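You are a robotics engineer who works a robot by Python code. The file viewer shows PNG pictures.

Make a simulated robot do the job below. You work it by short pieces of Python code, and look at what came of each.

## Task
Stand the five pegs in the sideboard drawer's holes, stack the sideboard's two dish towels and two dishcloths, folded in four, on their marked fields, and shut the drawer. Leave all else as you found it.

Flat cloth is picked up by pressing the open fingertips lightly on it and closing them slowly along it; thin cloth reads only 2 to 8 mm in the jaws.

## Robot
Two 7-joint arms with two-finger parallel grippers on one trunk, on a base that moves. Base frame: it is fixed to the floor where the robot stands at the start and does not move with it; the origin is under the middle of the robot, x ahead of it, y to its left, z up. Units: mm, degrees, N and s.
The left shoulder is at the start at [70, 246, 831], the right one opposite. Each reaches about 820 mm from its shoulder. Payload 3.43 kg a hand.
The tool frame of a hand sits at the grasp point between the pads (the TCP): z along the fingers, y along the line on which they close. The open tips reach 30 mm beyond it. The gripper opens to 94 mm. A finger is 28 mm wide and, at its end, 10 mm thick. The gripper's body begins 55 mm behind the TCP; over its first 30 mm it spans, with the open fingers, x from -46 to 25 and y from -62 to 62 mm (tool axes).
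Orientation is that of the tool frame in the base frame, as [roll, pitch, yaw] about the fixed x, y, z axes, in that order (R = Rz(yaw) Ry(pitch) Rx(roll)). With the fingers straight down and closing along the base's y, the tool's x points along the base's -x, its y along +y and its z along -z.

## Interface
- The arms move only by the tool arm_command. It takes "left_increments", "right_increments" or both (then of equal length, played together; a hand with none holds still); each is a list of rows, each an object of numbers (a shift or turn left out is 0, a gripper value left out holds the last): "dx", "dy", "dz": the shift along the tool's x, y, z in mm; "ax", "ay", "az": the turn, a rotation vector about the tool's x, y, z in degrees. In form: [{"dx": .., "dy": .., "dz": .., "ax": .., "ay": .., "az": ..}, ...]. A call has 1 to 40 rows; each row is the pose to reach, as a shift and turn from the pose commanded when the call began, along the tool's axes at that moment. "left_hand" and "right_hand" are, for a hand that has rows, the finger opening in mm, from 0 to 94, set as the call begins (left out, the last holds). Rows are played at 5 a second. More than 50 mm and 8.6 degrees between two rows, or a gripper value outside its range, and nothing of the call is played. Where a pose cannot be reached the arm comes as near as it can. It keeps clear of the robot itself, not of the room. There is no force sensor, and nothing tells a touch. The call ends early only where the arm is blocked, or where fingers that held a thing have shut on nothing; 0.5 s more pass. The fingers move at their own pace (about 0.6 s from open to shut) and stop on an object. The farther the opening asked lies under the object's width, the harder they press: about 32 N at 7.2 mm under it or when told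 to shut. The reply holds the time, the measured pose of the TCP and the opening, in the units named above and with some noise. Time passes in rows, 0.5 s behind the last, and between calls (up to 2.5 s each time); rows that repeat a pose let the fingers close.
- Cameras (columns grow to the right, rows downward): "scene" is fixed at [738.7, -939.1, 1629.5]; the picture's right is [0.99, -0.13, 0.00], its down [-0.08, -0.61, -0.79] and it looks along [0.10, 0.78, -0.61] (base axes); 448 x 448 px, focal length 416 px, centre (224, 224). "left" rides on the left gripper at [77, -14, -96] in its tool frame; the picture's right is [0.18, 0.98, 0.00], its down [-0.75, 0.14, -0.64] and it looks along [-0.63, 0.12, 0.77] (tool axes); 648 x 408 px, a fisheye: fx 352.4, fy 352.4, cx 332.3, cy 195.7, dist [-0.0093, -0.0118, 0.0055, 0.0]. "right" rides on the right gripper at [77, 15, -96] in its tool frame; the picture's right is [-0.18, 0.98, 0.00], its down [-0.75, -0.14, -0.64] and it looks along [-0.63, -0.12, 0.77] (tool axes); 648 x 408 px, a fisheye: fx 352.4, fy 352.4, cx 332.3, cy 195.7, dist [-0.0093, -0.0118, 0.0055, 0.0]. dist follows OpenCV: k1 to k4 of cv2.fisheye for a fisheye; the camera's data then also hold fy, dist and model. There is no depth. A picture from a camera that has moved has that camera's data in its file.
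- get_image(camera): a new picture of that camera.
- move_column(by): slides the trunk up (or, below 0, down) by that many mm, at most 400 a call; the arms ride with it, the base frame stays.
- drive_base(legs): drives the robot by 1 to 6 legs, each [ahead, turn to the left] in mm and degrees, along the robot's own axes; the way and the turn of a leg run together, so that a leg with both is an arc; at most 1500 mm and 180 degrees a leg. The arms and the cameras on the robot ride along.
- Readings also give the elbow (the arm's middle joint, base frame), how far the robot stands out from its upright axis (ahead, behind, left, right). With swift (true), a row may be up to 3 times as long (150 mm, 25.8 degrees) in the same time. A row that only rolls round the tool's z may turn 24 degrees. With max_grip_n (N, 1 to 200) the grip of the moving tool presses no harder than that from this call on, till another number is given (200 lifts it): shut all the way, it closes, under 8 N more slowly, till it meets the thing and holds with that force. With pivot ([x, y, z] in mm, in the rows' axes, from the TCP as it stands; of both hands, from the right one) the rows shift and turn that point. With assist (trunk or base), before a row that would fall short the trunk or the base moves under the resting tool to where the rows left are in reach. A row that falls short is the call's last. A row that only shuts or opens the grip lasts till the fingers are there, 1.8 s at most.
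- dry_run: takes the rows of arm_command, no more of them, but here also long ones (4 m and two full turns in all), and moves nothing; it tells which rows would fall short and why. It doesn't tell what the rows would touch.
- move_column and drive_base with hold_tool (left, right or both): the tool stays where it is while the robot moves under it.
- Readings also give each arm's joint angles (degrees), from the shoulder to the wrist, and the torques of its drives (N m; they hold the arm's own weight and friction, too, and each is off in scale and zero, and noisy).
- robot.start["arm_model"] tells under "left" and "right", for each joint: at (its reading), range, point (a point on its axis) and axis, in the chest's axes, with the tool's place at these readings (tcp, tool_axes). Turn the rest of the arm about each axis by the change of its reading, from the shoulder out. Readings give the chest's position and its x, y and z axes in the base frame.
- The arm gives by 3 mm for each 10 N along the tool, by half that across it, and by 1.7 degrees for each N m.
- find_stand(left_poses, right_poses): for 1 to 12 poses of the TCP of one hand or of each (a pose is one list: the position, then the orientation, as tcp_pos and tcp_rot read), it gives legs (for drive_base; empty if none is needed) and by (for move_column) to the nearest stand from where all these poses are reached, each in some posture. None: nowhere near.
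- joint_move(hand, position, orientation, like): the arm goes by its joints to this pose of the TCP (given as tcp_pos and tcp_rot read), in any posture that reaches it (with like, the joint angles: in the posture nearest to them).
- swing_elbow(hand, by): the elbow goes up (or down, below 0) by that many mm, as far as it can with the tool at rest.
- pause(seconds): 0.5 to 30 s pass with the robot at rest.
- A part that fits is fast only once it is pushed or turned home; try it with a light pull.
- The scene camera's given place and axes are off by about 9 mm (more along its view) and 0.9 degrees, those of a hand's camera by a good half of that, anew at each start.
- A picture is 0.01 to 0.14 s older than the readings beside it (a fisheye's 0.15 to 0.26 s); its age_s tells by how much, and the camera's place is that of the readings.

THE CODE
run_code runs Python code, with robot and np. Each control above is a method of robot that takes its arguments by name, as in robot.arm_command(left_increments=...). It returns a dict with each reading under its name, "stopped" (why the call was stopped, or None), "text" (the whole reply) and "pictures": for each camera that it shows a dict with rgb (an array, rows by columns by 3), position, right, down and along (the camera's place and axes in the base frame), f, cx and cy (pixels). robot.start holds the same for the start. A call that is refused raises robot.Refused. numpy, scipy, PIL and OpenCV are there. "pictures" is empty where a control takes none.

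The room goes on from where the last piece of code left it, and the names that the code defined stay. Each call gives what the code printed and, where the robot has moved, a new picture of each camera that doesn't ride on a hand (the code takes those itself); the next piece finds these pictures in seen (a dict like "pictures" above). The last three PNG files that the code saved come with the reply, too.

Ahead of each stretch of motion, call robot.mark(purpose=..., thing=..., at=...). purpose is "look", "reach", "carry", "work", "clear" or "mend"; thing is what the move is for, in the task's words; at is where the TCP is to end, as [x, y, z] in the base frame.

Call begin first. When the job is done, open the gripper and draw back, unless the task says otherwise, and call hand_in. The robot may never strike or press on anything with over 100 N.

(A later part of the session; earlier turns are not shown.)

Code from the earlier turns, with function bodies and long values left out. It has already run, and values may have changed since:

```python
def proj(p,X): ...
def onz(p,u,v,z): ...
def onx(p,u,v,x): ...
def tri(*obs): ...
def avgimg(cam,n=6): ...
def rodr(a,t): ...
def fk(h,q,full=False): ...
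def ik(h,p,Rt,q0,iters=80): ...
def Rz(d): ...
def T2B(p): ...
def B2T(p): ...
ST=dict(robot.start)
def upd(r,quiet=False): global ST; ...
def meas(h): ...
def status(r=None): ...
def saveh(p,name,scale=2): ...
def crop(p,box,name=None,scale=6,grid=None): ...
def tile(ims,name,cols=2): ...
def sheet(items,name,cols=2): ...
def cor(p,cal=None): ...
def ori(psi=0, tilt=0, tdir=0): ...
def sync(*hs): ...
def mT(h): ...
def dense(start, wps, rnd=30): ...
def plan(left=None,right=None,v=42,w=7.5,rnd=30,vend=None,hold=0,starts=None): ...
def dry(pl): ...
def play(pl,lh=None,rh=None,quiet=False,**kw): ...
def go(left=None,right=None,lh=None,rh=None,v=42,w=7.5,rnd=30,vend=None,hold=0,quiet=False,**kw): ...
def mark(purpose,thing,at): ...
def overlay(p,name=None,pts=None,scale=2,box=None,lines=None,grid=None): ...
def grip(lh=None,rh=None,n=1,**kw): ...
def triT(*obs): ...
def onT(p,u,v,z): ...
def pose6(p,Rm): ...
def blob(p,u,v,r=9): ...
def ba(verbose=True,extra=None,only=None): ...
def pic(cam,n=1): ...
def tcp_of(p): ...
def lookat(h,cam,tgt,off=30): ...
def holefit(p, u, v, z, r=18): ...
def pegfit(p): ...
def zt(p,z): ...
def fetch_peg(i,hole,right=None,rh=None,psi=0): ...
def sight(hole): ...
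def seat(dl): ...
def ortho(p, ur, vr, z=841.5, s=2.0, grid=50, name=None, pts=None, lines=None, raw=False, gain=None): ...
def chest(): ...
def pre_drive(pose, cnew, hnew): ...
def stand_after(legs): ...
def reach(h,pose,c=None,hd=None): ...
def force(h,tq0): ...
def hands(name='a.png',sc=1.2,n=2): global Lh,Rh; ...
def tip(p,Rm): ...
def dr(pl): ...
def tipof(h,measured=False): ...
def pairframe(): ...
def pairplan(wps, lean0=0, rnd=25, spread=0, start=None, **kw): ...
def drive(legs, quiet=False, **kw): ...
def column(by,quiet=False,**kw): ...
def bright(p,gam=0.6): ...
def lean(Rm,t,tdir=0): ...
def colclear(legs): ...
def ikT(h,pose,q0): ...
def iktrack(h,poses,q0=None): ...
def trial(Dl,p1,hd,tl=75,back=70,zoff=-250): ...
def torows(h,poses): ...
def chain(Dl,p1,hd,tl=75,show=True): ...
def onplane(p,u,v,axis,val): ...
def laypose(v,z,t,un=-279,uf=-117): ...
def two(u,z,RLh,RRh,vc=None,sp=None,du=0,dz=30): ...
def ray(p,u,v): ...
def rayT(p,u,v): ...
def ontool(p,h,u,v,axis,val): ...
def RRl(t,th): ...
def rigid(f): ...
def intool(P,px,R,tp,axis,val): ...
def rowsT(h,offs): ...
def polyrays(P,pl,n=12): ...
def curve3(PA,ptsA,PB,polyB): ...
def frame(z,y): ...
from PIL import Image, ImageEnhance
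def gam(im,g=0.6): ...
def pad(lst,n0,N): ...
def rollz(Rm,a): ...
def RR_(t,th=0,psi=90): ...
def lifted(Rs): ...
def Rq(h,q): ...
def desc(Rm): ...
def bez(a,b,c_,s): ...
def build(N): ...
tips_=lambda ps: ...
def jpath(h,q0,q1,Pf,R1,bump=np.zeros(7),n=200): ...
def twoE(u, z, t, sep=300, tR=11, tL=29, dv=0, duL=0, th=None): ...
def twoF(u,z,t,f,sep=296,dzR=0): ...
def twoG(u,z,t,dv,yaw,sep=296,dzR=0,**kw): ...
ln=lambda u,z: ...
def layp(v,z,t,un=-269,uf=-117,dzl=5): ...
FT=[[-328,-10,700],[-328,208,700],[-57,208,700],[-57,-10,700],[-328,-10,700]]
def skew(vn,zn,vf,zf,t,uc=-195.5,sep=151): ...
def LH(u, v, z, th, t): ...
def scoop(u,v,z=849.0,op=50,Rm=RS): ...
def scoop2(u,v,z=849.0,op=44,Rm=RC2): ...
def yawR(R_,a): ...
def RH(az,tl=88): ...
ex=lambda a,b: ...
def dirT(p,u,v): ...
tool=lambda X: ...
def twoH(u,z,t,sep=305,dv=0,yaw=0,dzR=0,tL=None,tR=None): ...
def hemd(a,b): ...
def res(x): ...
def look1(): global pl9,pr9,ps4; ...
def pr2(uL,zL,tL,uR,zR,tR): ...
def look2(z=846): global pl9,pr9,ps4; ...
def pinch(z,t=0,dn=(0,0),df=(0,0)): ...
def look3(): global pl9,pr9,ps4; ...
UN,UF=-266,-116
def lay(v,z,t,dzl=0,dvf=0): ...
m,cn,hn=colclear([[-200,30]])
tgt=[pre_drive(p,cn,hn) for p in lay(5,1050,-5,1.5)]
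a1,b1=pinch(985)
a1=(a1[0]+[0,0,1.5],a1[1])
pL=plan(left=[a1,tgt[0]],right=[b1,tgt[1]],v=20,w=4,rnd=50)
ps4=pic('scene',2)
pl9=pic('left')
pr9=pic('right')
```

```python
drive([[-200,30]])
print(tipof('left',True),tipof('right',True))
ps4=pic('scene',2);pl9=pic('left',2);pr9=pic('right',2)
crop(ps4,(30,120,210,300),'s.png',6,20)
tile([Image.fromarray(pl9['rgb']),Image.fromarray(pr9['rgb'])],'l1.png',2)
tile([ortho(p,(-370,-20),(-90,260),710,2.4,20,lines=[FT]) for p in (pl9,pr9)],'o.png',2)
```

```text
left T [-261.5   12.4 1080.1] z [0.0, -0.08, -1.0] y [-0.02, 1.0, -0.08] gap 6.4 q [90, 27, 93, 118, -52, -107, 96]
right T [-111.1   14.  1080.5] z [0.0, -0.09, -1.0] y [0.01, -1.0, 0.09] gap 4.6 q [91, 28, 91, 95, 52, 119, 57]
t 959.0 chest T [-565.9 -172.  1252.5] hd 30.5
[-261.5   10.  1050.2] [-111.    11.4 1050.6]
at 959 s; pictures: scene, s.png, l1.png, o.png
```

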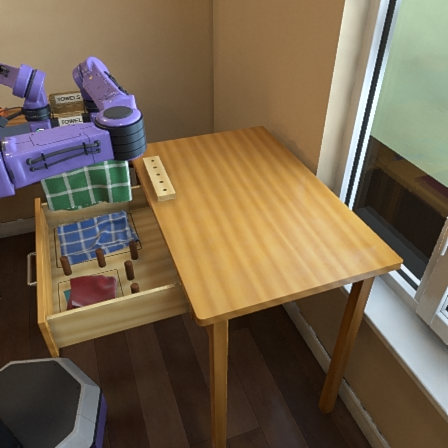

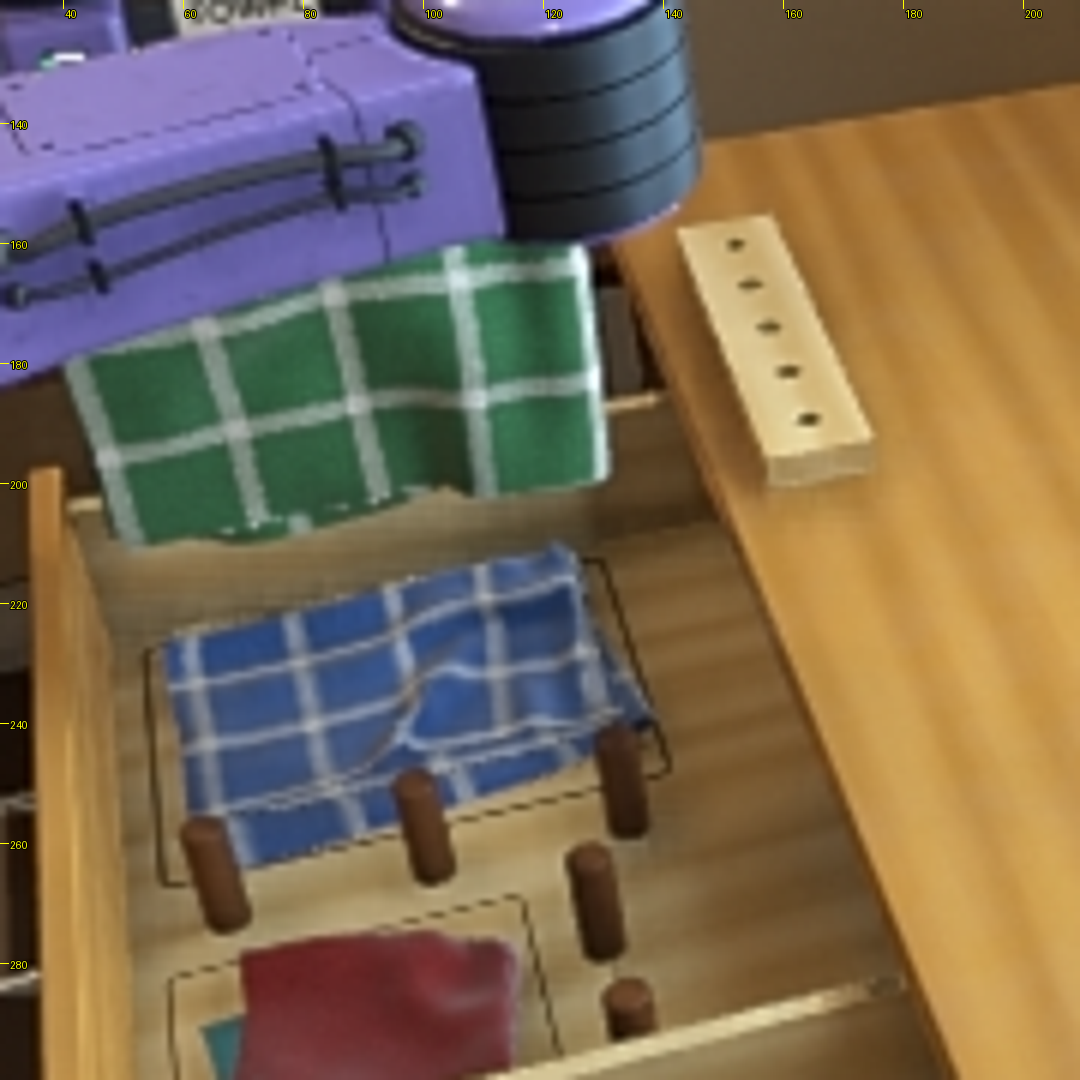

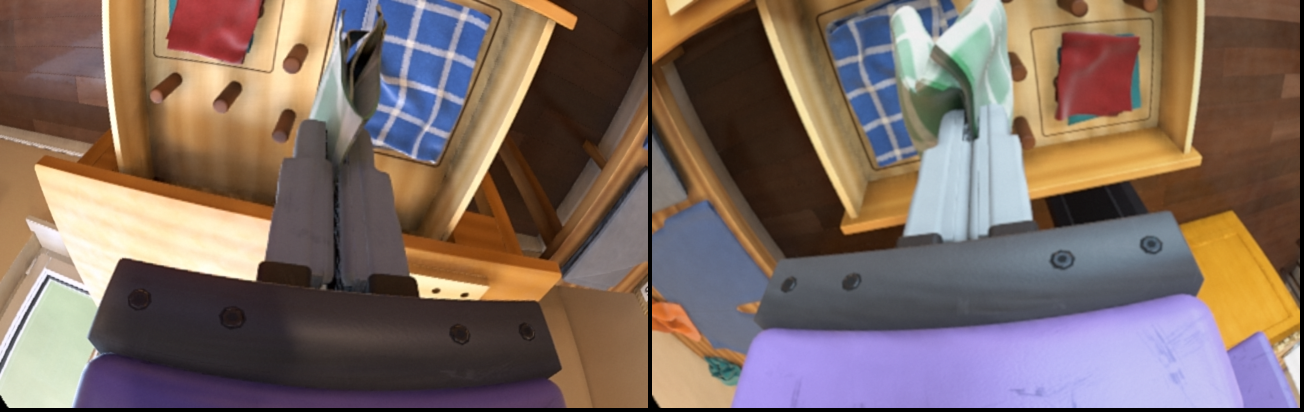

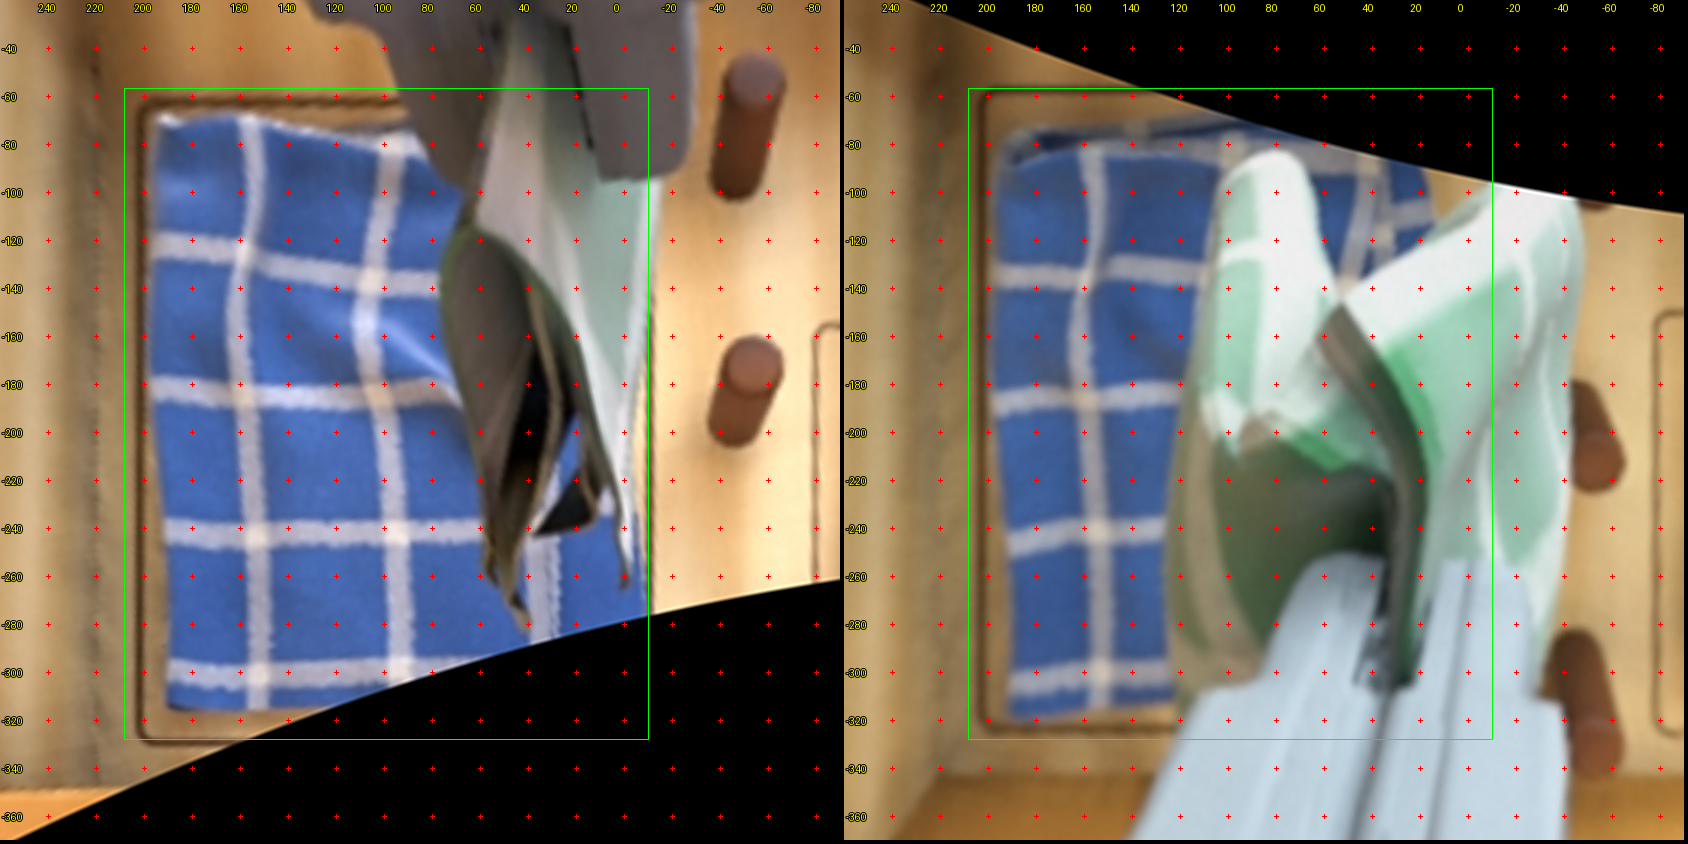

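```python
print(B2T(ST['left_elbow']),B2T(ST['right_elbow']),ST['trunk travel left (down, up)'])
column(-155)
print(tipof('left',True),tipof('right',True),B2T(ST['left_elbow']),B2T(ST['right_elbow']))
def look4(z=712):
    global ps4,pl9,pr9
    ps4=pic('scene',3);pl9=pic('left',1);pr9=pic('right',1)
    crop(ps4,(30,150,170,300),'s.png',8,10)
    tile([Image.fromarray(pl9['rgb']),Image.fromarray(pr9['rgb'])],'l1.png',2)
    tile([crop(pl9,(240,0,460,220),None,4.2,20),crop(pr9,(200,0,420,220),None,4.2,20)],'o.png',2)
look4()
```

```text
[-449.9  305.  1255. ] [ -92.  -305.1 1259. ] [-833.0, 7.0]
left T [-260.8   12.7  925.5] z [0.0, -0.08, -1.0] y [-0.02, 1.0, -0.08] gap 6.4 q [90, 27, 93, 118, -52, -107, 96]
right T [-110.8   14.   926.2] z [0.0, -0.09, -1.0] y [0.01, -1.0, 0.09] gap 4.6 q [91, 28, 92, 95, 51, 119, 57]
t 962.5 chest T [-565.2 -172.1 1099. ] hd 30.53
[-260.8   10.3  895.6] [-110.8   11.4  896.3] [-450.9  305.3 1101. ] [ -91.8 -304.2 1104. ]
at 963 s; pictures: scene, s.png, l1.png, o.png
```

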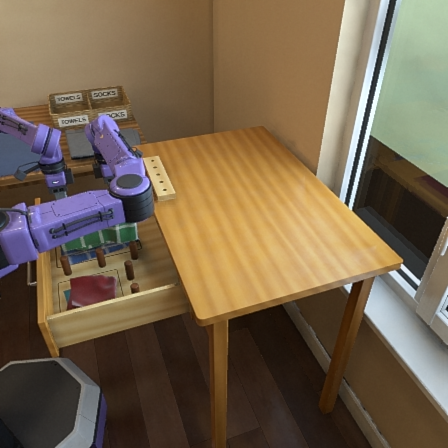

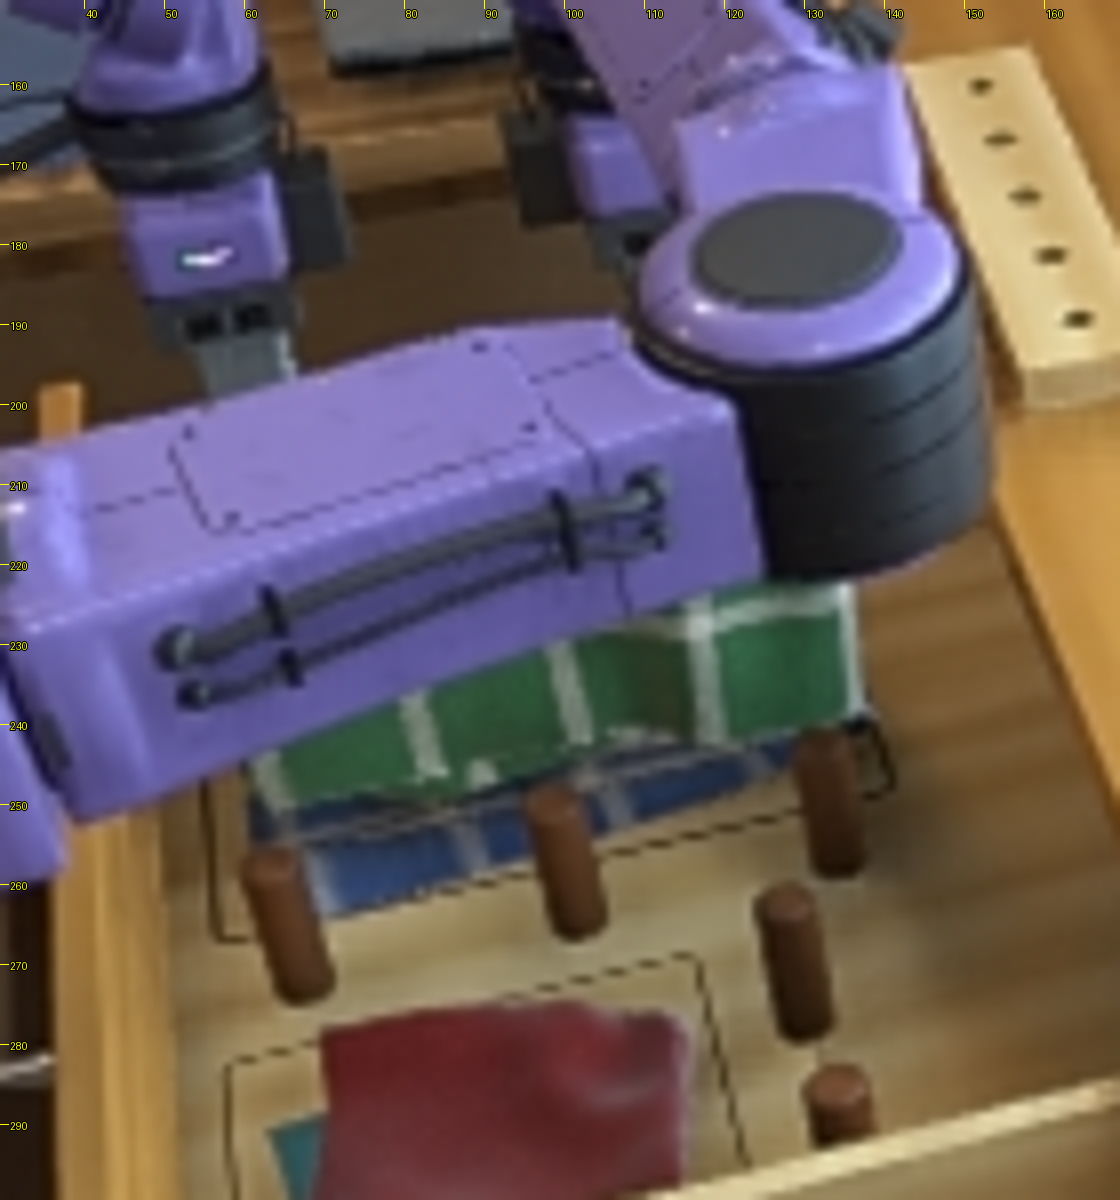

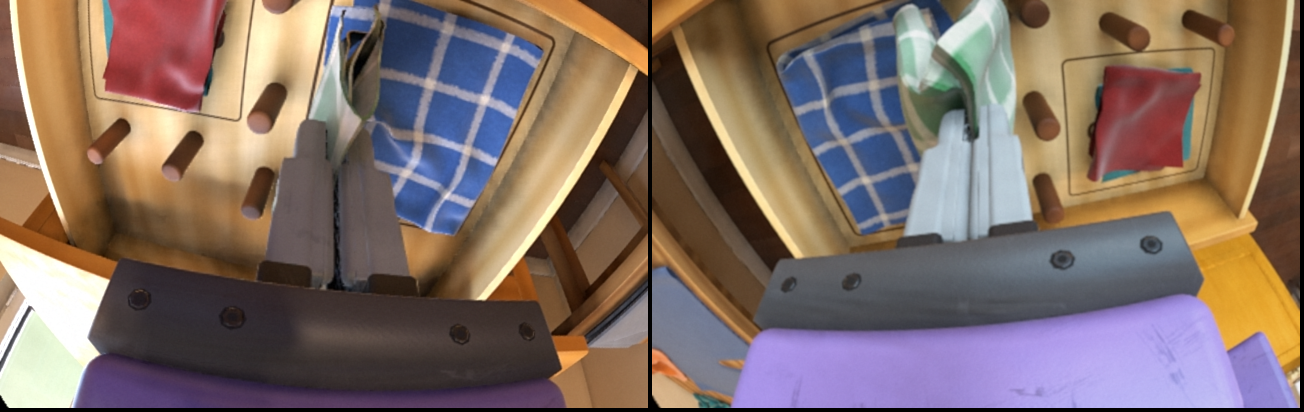

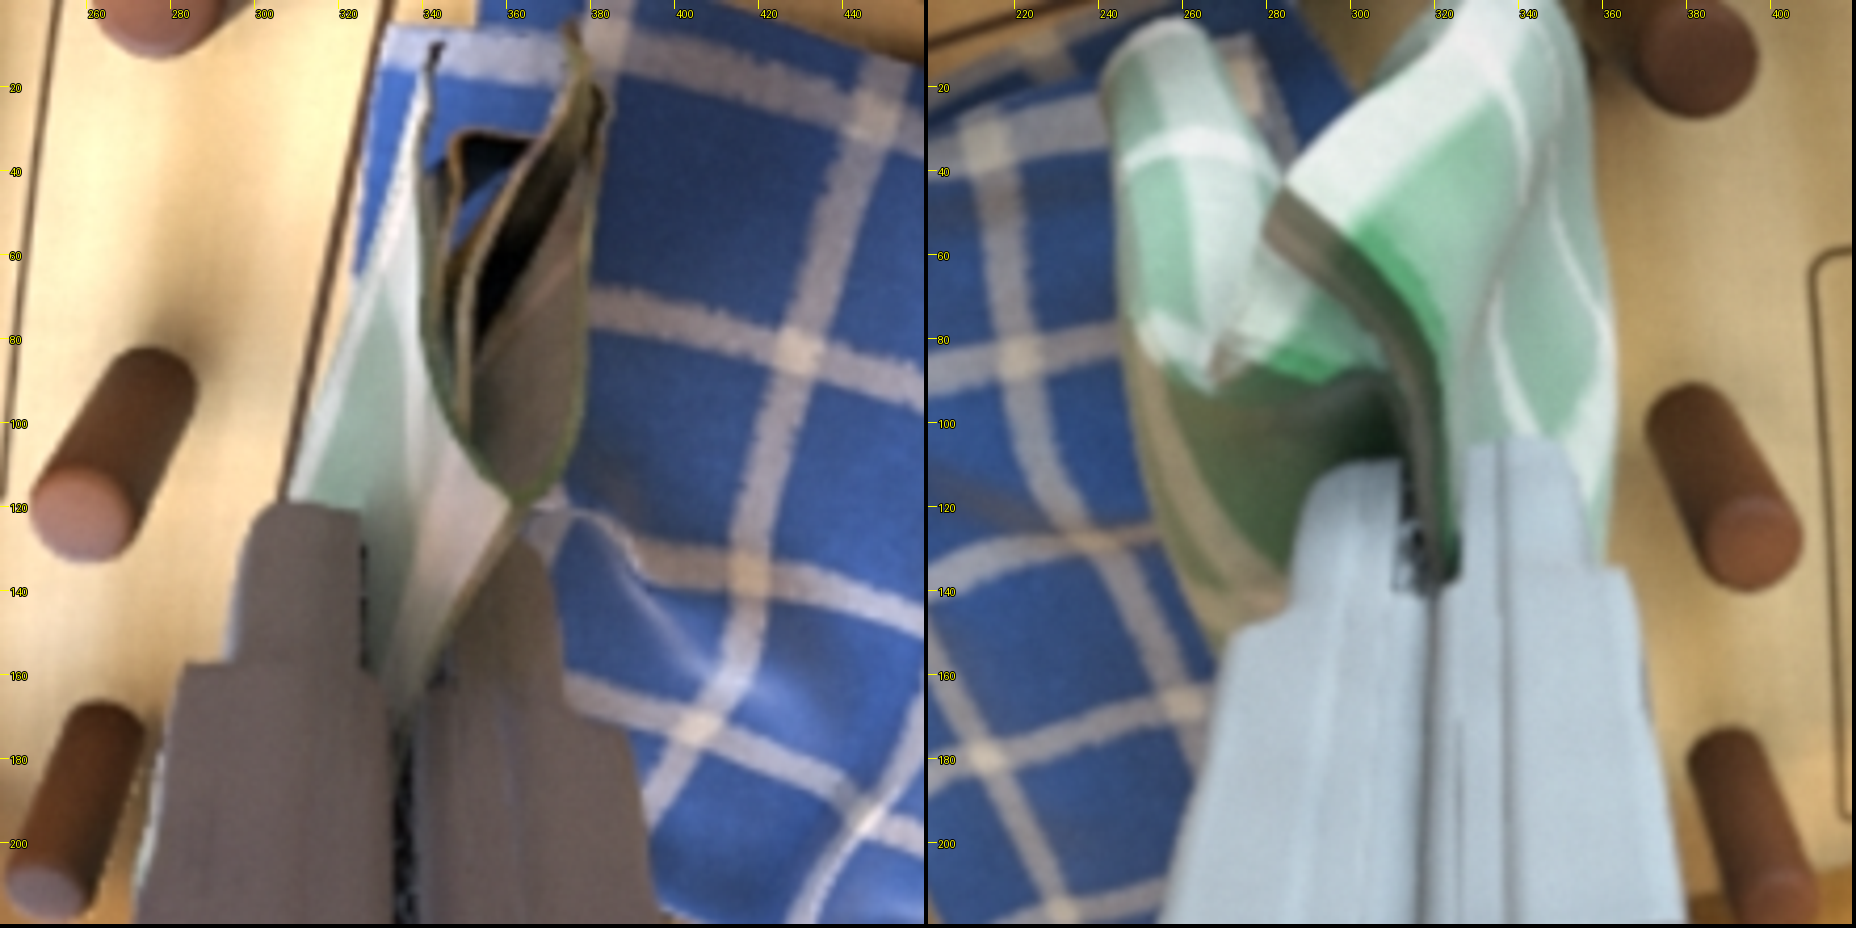

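```python
print('near -v outer',triT((pl9,343,9),(ps4,63.5,251)))
for nm,p,px in [('n-v',pl9,(343,9)),('n+v',pl9,(376,4)),('n+v2',pl9,(382,20)),('n-inner',pl9,(366,32)),('n-inner bend',pl9,(347,30)),('f+v',pr9,(258,5)),('f+v side',pr9,(241,22)),('f+v side2',pr9,(245,70)),('f-v',pr9,(335,0)),('f-v side',pr9,(363,90)),('f kink',pr9,(267,91)),('f top',pr9,(284,41))]:
    print(nm,[onT(p,*px,z).round(0).tolist() for z in (745,755,790,830,870)])
print([onT(ps4,x,y,752).round(0).tolist() for x,y in [(63.5,251),(84,250),(101,243),(111,240.5),(117,242.5),(137,238)]])
```

```text
near -v outer (array([-296.8,    1.3,  752.1]), [0.0, 0.0])
n-v [[-296.0, 1.0, 745.0], [-297.0, 1.0, 755.0], [-303.0, 2.0, 790.0], [-309.0, 2.0, 830.0], [-316.0, 3.0, 870.0]]
n+v [[-306.0, 25.0, 745.0], [-307.0, 24.0, 755.0], [-311.0, 21.0, 790.0], [-316.0, 18.0, 830.0], [-321.0, 15.0, 870.0]]
n+v2 [[-294.0, 32.0, 745.0], [-296.0, 31.0, 755.0], [-302.0, 28.0, 790.0], [-308.0, 24.0, 830.0], [-315.0, 20.0, 870.0]]
n-inner [[-281.0, 23.0, 745.0], [-284.0, 22.0, 755.0], [-291.0, 20.0, 790.0], [-300.0, 17.0, 830.0], [-308.0, 14.0, 870.0]]
n-inner bend [[-279.0, 8.0, 745.0], [-282.0, 8.0, 755.0], [-289.0, 7.0, 790.0], [-298.0, 7.0, 830.0], [-307.0, 6.0, 870.0]]
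f+v [[-65.0, 47.0, 745.0], [-63.0, 45.0, 755.0], [-60.0, 41.0, 790.0], [-56.0, 35.0, 830.0], [-52.0, 30.0, 870.0]]
f+v side [[-75.0, 64.0, 745.0], [-73.0, 62.0, 755.0], [-69.0, 55.0, 790.0], [-63.0, 47.0, 830.0], [-58.0, 39.0, 870.0]]
f+v side2 [[-117.0, 72.0, 745.0], [-114.0, 69.0, 755.0], [-104.0, 62.0, 790.0], [-92.0, 53.0, 830.0], [-81.0, 44.0, 870.0]]
f-v [[-74.0, -14.0, 745.0], [-73.0, -13.0, 755.0], [-68.0, -10.0, 790.0], [-63.0, -7.0, 830.0], [-57.0, -4.0, 870.0]]
f-v side [[-158.0, -24.0, 745.0], [-154.0, -23.0, 755.0], [-139.0, -19.0, 790.0], [-122.0, -15.0, 830.0], [-105.0, -10.0, 870.0]]
f kink [[-140.0, 58.0, 745.0], [-137.0, 56.0, 755.0], [-124.0, 50.0, 790.0], [-109.0, 43.0, 830.0], [-95.0, 36.0, 870.0]]
f top [[-100.0, 33.0, 745.0], [-98.0, 33.0, 755.0], [-90.0, 29.0, 790.0], [-81.0, 26.0, 830.0], [-72.0, 22.0, 870.0]]
[[-297.0, 1.0, 752.0], [-236.0, -16.0, 752.0], [-181.0, 0.0, 752.0], [-149.0, 2.0, 752.0], [-133.0, -15.0, 752.0], [-68.0, -15.0, 752.0]]
at 963 s; pictures: none, as the robot has not moved
```

```python
def lay(v,z,t,dzl=1.5,dvf=0,tf=None,dzf=0):
    tf=t if tf is None else tf
    return tip([UN,v,z+dzl],ori(0,t,90)),tip([UF,v+dvf,z+dzf],ori(180,tf,90))
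for W in [(0,885,-20),(0,885,-30),(0,885,-40),(50,830,-25),(50,830,-35),(100,785,-15),(100,785,-22),(140,745,-10),(160,728,-5),(160,728,-10),(168,728,-8)]:
    a,b=lay(*W);print(W,reach('left',a),reach('right',b),ikT('left',a,ST['left_joint angles'])[0].round(),ikT('right',b,ST['right_joint angles']))
```

```text
(0, 885, -20) (364, [383.0, 61.0, -6.0]) (499, [513.0, -15.0, -7.0]) [ 79.  35. 100. 120. -55. -98.  83.] (array([ 96.1,  18.2,  81.3,  85.5,  51.6, 130.3,  50. ]), np.float64(0.10656238881285274))
(0, 885, -30) (366, [401.0, 91.0, -22.0]) (529, [530.0, 15.0, -23.0]) [ 72.  40. 104. 120. -53. -92.  74.] (array([ 99.6,   9.5,  73.2,  75.8,  52.9, 137.9,  41.7]), np.float64(0.05205887104826801))
(0, 885, -40) (372, [417.0, 118.0, -44.0]) (558, [546.0, 42.0, -45.0]) [ 65.  43. 108. 118. -50. -87.  64.] (array([102.2,  -0.3,  63. ,  65.1,  54.5, 145.8,  30.7]), np.float64(0.05402306951053935))
(50, 830, -25) (376, [418.0, 119.0, -68.0]) (562, [547.0, 43.0, -70.0]) [ 68.  44. 101. 117. -59. -92.  67.] (array([ 90.8,   2.1,  75.9,  63.5,  51.2, 129.1,  44.7]), np.float64(0.030615883611621306))
(50, 830, -35) (388, [435.0, 148.0, -87.0]) (594, [564.0, 72.0, -89.0]) [ 63.  47. 105. 115. -54. -87.  56.] (array([ 92.2,  -9.2,  65.4,  48.2,  52.9, 138.3,  31.9]), np.float64(0.1642940438618946))
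(100, 785, -15) (386, [425.0, 131.0, -100.0]) (579, [554.0, 55.0, -101.0]) [ 68.  46.  96. 115. -67. -94.  65.] (array([ 82.7,  -1.5,  82.3,  56.1,  49. , 116.2,  50. ]), np.float64(0.29612586924457074))
(100, 785, -22) (394, [438.0, 153.0, -109.0]) (603, [567.0, 77.0, -110.0]) [ 65.  48. 100. 113. -63. -91.  58.] (array([ 83.7, -10.3,  76.3,  42.6,  50.2, 122.6,  41.2]), np.float64(0.02462140464367179))
(140, 745, -10) (402, [436.0, 150.0, -136.0]) (605, [565.0, 74.0, -137.0]) [ 66.  47.  94. 112. -74. -93.  61.] (array([ 76.7,  -9.9,  84.9,  41.3,  48. , 107.1,  48.9]), np.float64(0.035778476839863564))
(160, 728, -5) (407, [436.0, 151.0, -150.0]) (609, [565.0, 74.0, -152.0]) [ 66.  47.  92. 110. -79. -94.  62.] (array([ 73.7, -11.3,  88.1,  38.1,  47.3, 100.2,  50.6]), np.float64(0.09469317191367513))
(160, 728, -10) (413, [446.0, 167.0, -153.0]) (626, [575.0, 91.0, -154.0]) [ 64.  48.  94. 109. -75. -91.  56.] (array([ 73. , -21. ,  90. ,  21.5,  42.4, 105.1,  41.5]), np.float64(1.7828550397201546))
(168, 728, -8) (413, [446.0, 167.0, -152.0]) (626, [575.0, 91.0, -153.0]) [ 65.  48.  94. 109. -76. -92.  57.] (array([ 73.1, -21. ,  90.1,  21.6,  44.2, 102.6,  42.7]), np.float64(1.858398921899163))
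at 963 s; pictures: none, as the robot has not moved
```

```python
a,b=lay(8,888,-18,tf=-28)
go(left=[a],right=[b],v=14,w=4,hold=2)
look4()
def hems():
    pass
```

```text
left T [-265.1   17.7  915.7] z [0.0, -0.31, -0.95] y [-0.01, 0.95, -0.31] gap 6.4 q [81, 35, 99, 120, -54, -98, 84]
right T [-114.5   22.   913.8] z [-0.0, -0.47, -0.88] y [-0.0, -0.88, 0.47] gap 4.6 q [100, 10, 74, 76, 53, 136, 42]
t 964.6 chest T [-564.8 -171.7 1096.9] hd 30.53
rows 10 err {'left': array([ 0.9,  0.4, -2.3]), 'right': array([ 1.5, -0.1, -0.7])} {'left': np.float64(0.54), 'right': np.float64(0.1)}
at 965 s; pictures: scene, s.png, l1.png, o.png
```

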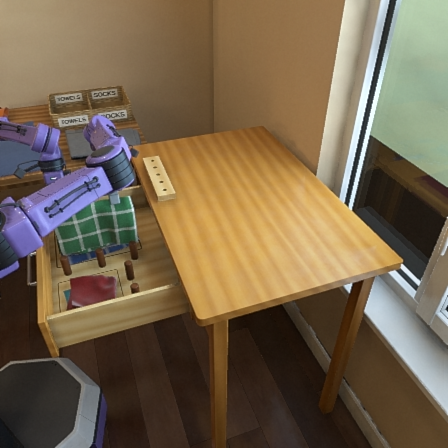

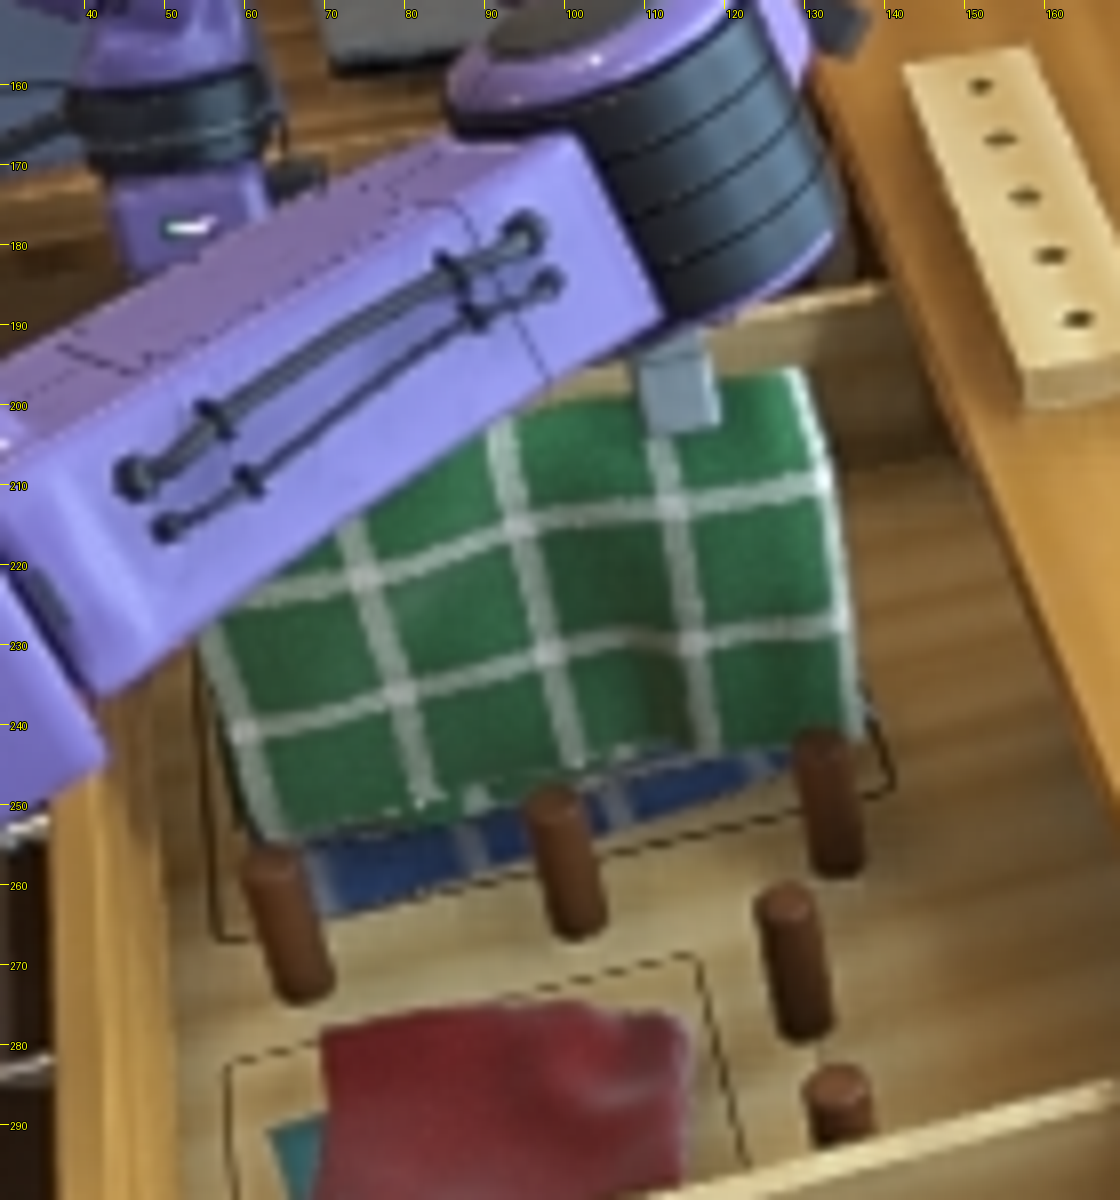

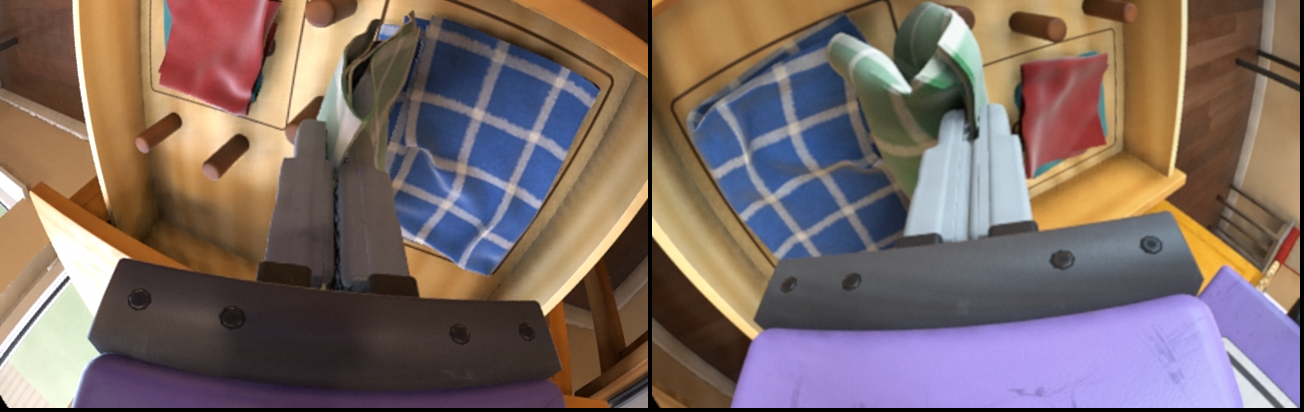

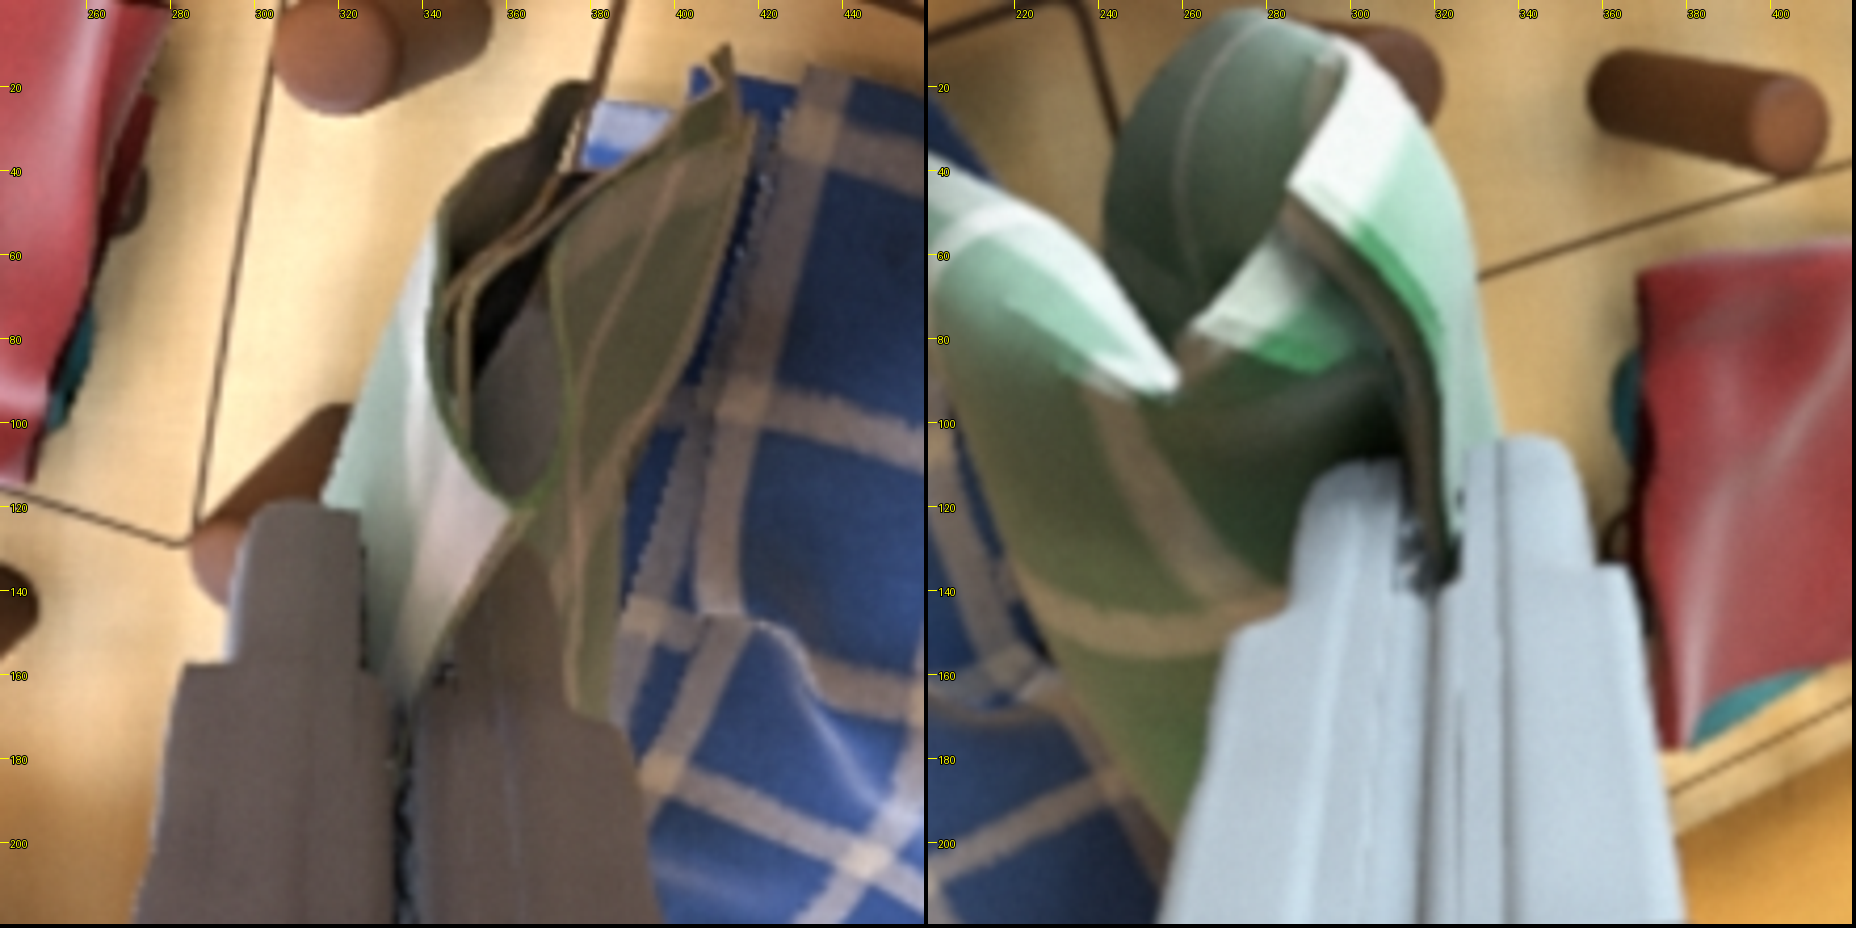

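```python
print('near -v outer',triT((pl9,378,19),(ps4,63,254)))
for nm,p,px in [('n-v',pl9,(378,19)),('n+v',pl9,(412,10)),('n+v2',pl9,(418,29)),('mid+v',pl9,(387,115)),('mid+v2',pl9,(386,170)),('f+v',pr9,(188,33)),('f+v side',pr9,(176,48)),('f+v side2',pr9,(200,85)),('f+v side3',pr9,(220,135)),('f+v side4',pr9,(258,198)),('f-v',pr9,(241,50)),('f-v2',pr9,(252,20))]:
    print(nm,[onT(p,*px,z).round(0).tolist() for z in (735,745,760,790)])
print([onT(ps4,x,y,747).round(0).tolist() for x,y in [(63,254),(84,251.5),(101,246),(111,243),(117,244),(137,241)]])
tile([ortho(p,(-340,-40),(-70,230),738,2.8,20,lines=[FT]) for p in (pl9,pr9)],'o.png',2)
```

```text
near -v outer (array([-299.9,   -6.9,  747.3]), [0.0, 0.0])
n-v [[-298.0, -9.0, 735.0], [-300.0, -7.0, 745.0], [-302.0, -5.0, 760.0], [-307.0, -0.0, 790.0]]
n+v [[-313.0, 15.0, 735.0], [-314.0, 15.0, 745.0], [-316.0, 16.0, 760.0], [-319.0, 18.0, 790.0]]
n+v2 [[-300.0, 23.0, 735.0], [-301.0, 23.0, 745.0], [-304.0, 24.0, 760.0], [-309.0, 25.0, 790.0]]
mid+v [[-220.0, 19.0, 735.0], [-225.0, 20.0, 745.0], [-232.0, 21.0, 760.0], [-245.0, 22.0, 790.0]]
mid+v2 [[-167.0, 34.0, 735.0], [-174.0, 34.0, 745.0], [-183.0, 34.0, 760.0], [-203.0, 34.0, 790.0]]
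f+v [[-71.0, 40.0, 735.0], [-69.0, 41.0, 745.0], [-68.0, 42.0, 760.0], [-64.0, 44.0, 790.0]]
f+v side [[-78.0, 53.0, 735.0], [-77.0, 53.0, 745.0], [-75.0, 53.0, 760.0], [-70.0, 54.0, 790.0]]
f+v side2 [[-114.0, 45.0, 735.0], [-112.0, 46.0, 745.0], [-108.0, 46.0, 760.0], [-100.0, 48.0, 790.0]]
f+v side3 [[-163.0, 45.0, 735.0], [-158.0, 45.0, 745.0], [-152.0, 46.0, 760.0], [-138.0, 47.0, 790.0]]
f+v side4 [[-240.0, 34.0, 735.0], [-233.0, 35.0, 745.0], [-222.0, 36.0, 760.0], [-201.0, 39.0, 790.0]]
f-v [[-100.0, 5.0, 735.0], [-98.0, 7.0, 745.0], [-94.0, 9.0, 760.0], [-88.0, 15.0, 790.0]]
f-v2 [[-79.0, -11.0, 735.0], [-77.0, -8.0, 745.0], [-75.0, -5.0, 760.0], [-71.0, 3.0, 790.0]]
[[-300.0, -7.0, 747.0], [-237.0, -17.0, 747.0], [-183.0, -9.0, 747.0], [-151.0, -5.0, 747.0], [-133.0, -16.0, 747.0], [-70.0, -24.0, 747.0]]
at 965 s; pictures: o.png
```

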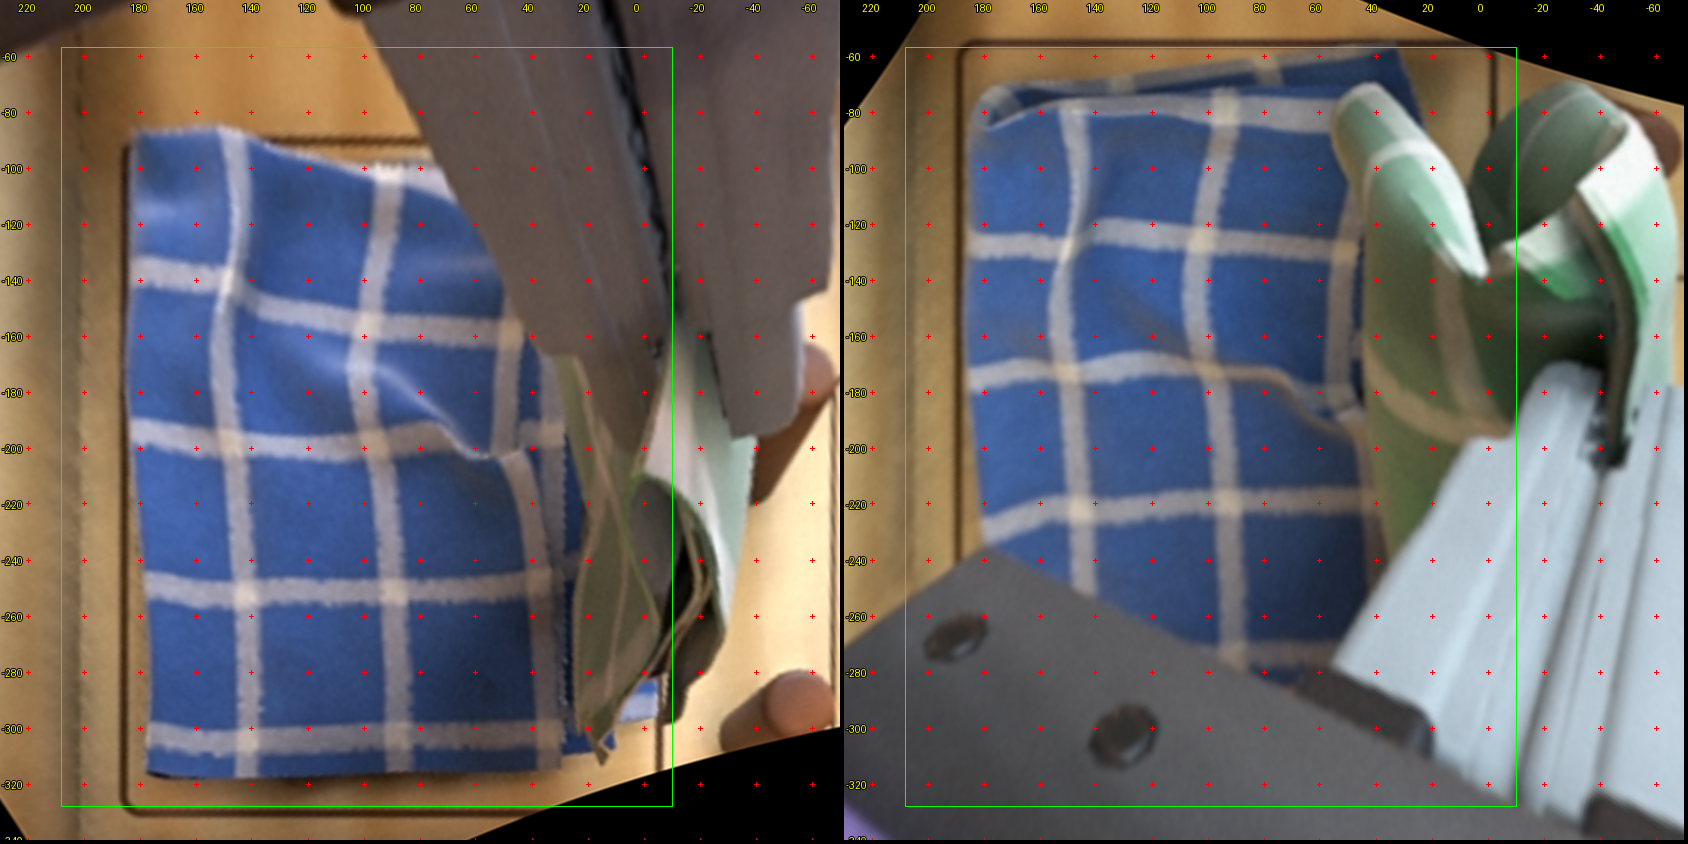

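```python
a,b=lay(-5,848,-18,tf=-30,dvf=-11,dzf=4,dzl=2)
go(left=[a],right=[b],v=12,w=4,hold=1)
look4()
tile([ortho(p,(-340,-40),(-70,230),708,2.8,20,lines=[FT]) for p in (pl9,pr9)],'o.png',2)
```

```text
left T [-264.6    4.3  875.9] z [0.0, -0.31, -0.95] y [-0.01, 0.95, -0.31] gap 6.4 q [76, 33, 96, 120, -62, -95, 83]
right T [-114.3   -0.5  877. ] z [0.0, -0.5, -0.87] y [-0.01, -0.87, 0.5] gap 4.6 q [96, 13, 73, 79, 52, 134, 46]
t 966.5 chest T [-564.8 -171.7 1097.4] hd 30.53
rows 7 err {'left': array([ 1.4,  0.1, -2.6]), 'right': array([ 1.7,  0.5, -1. ])} {'left': np.float64(0.54), 'right': np.float64(0.36)}
at 967 s; pictures: scene, s.png, l1.png, o.png
```

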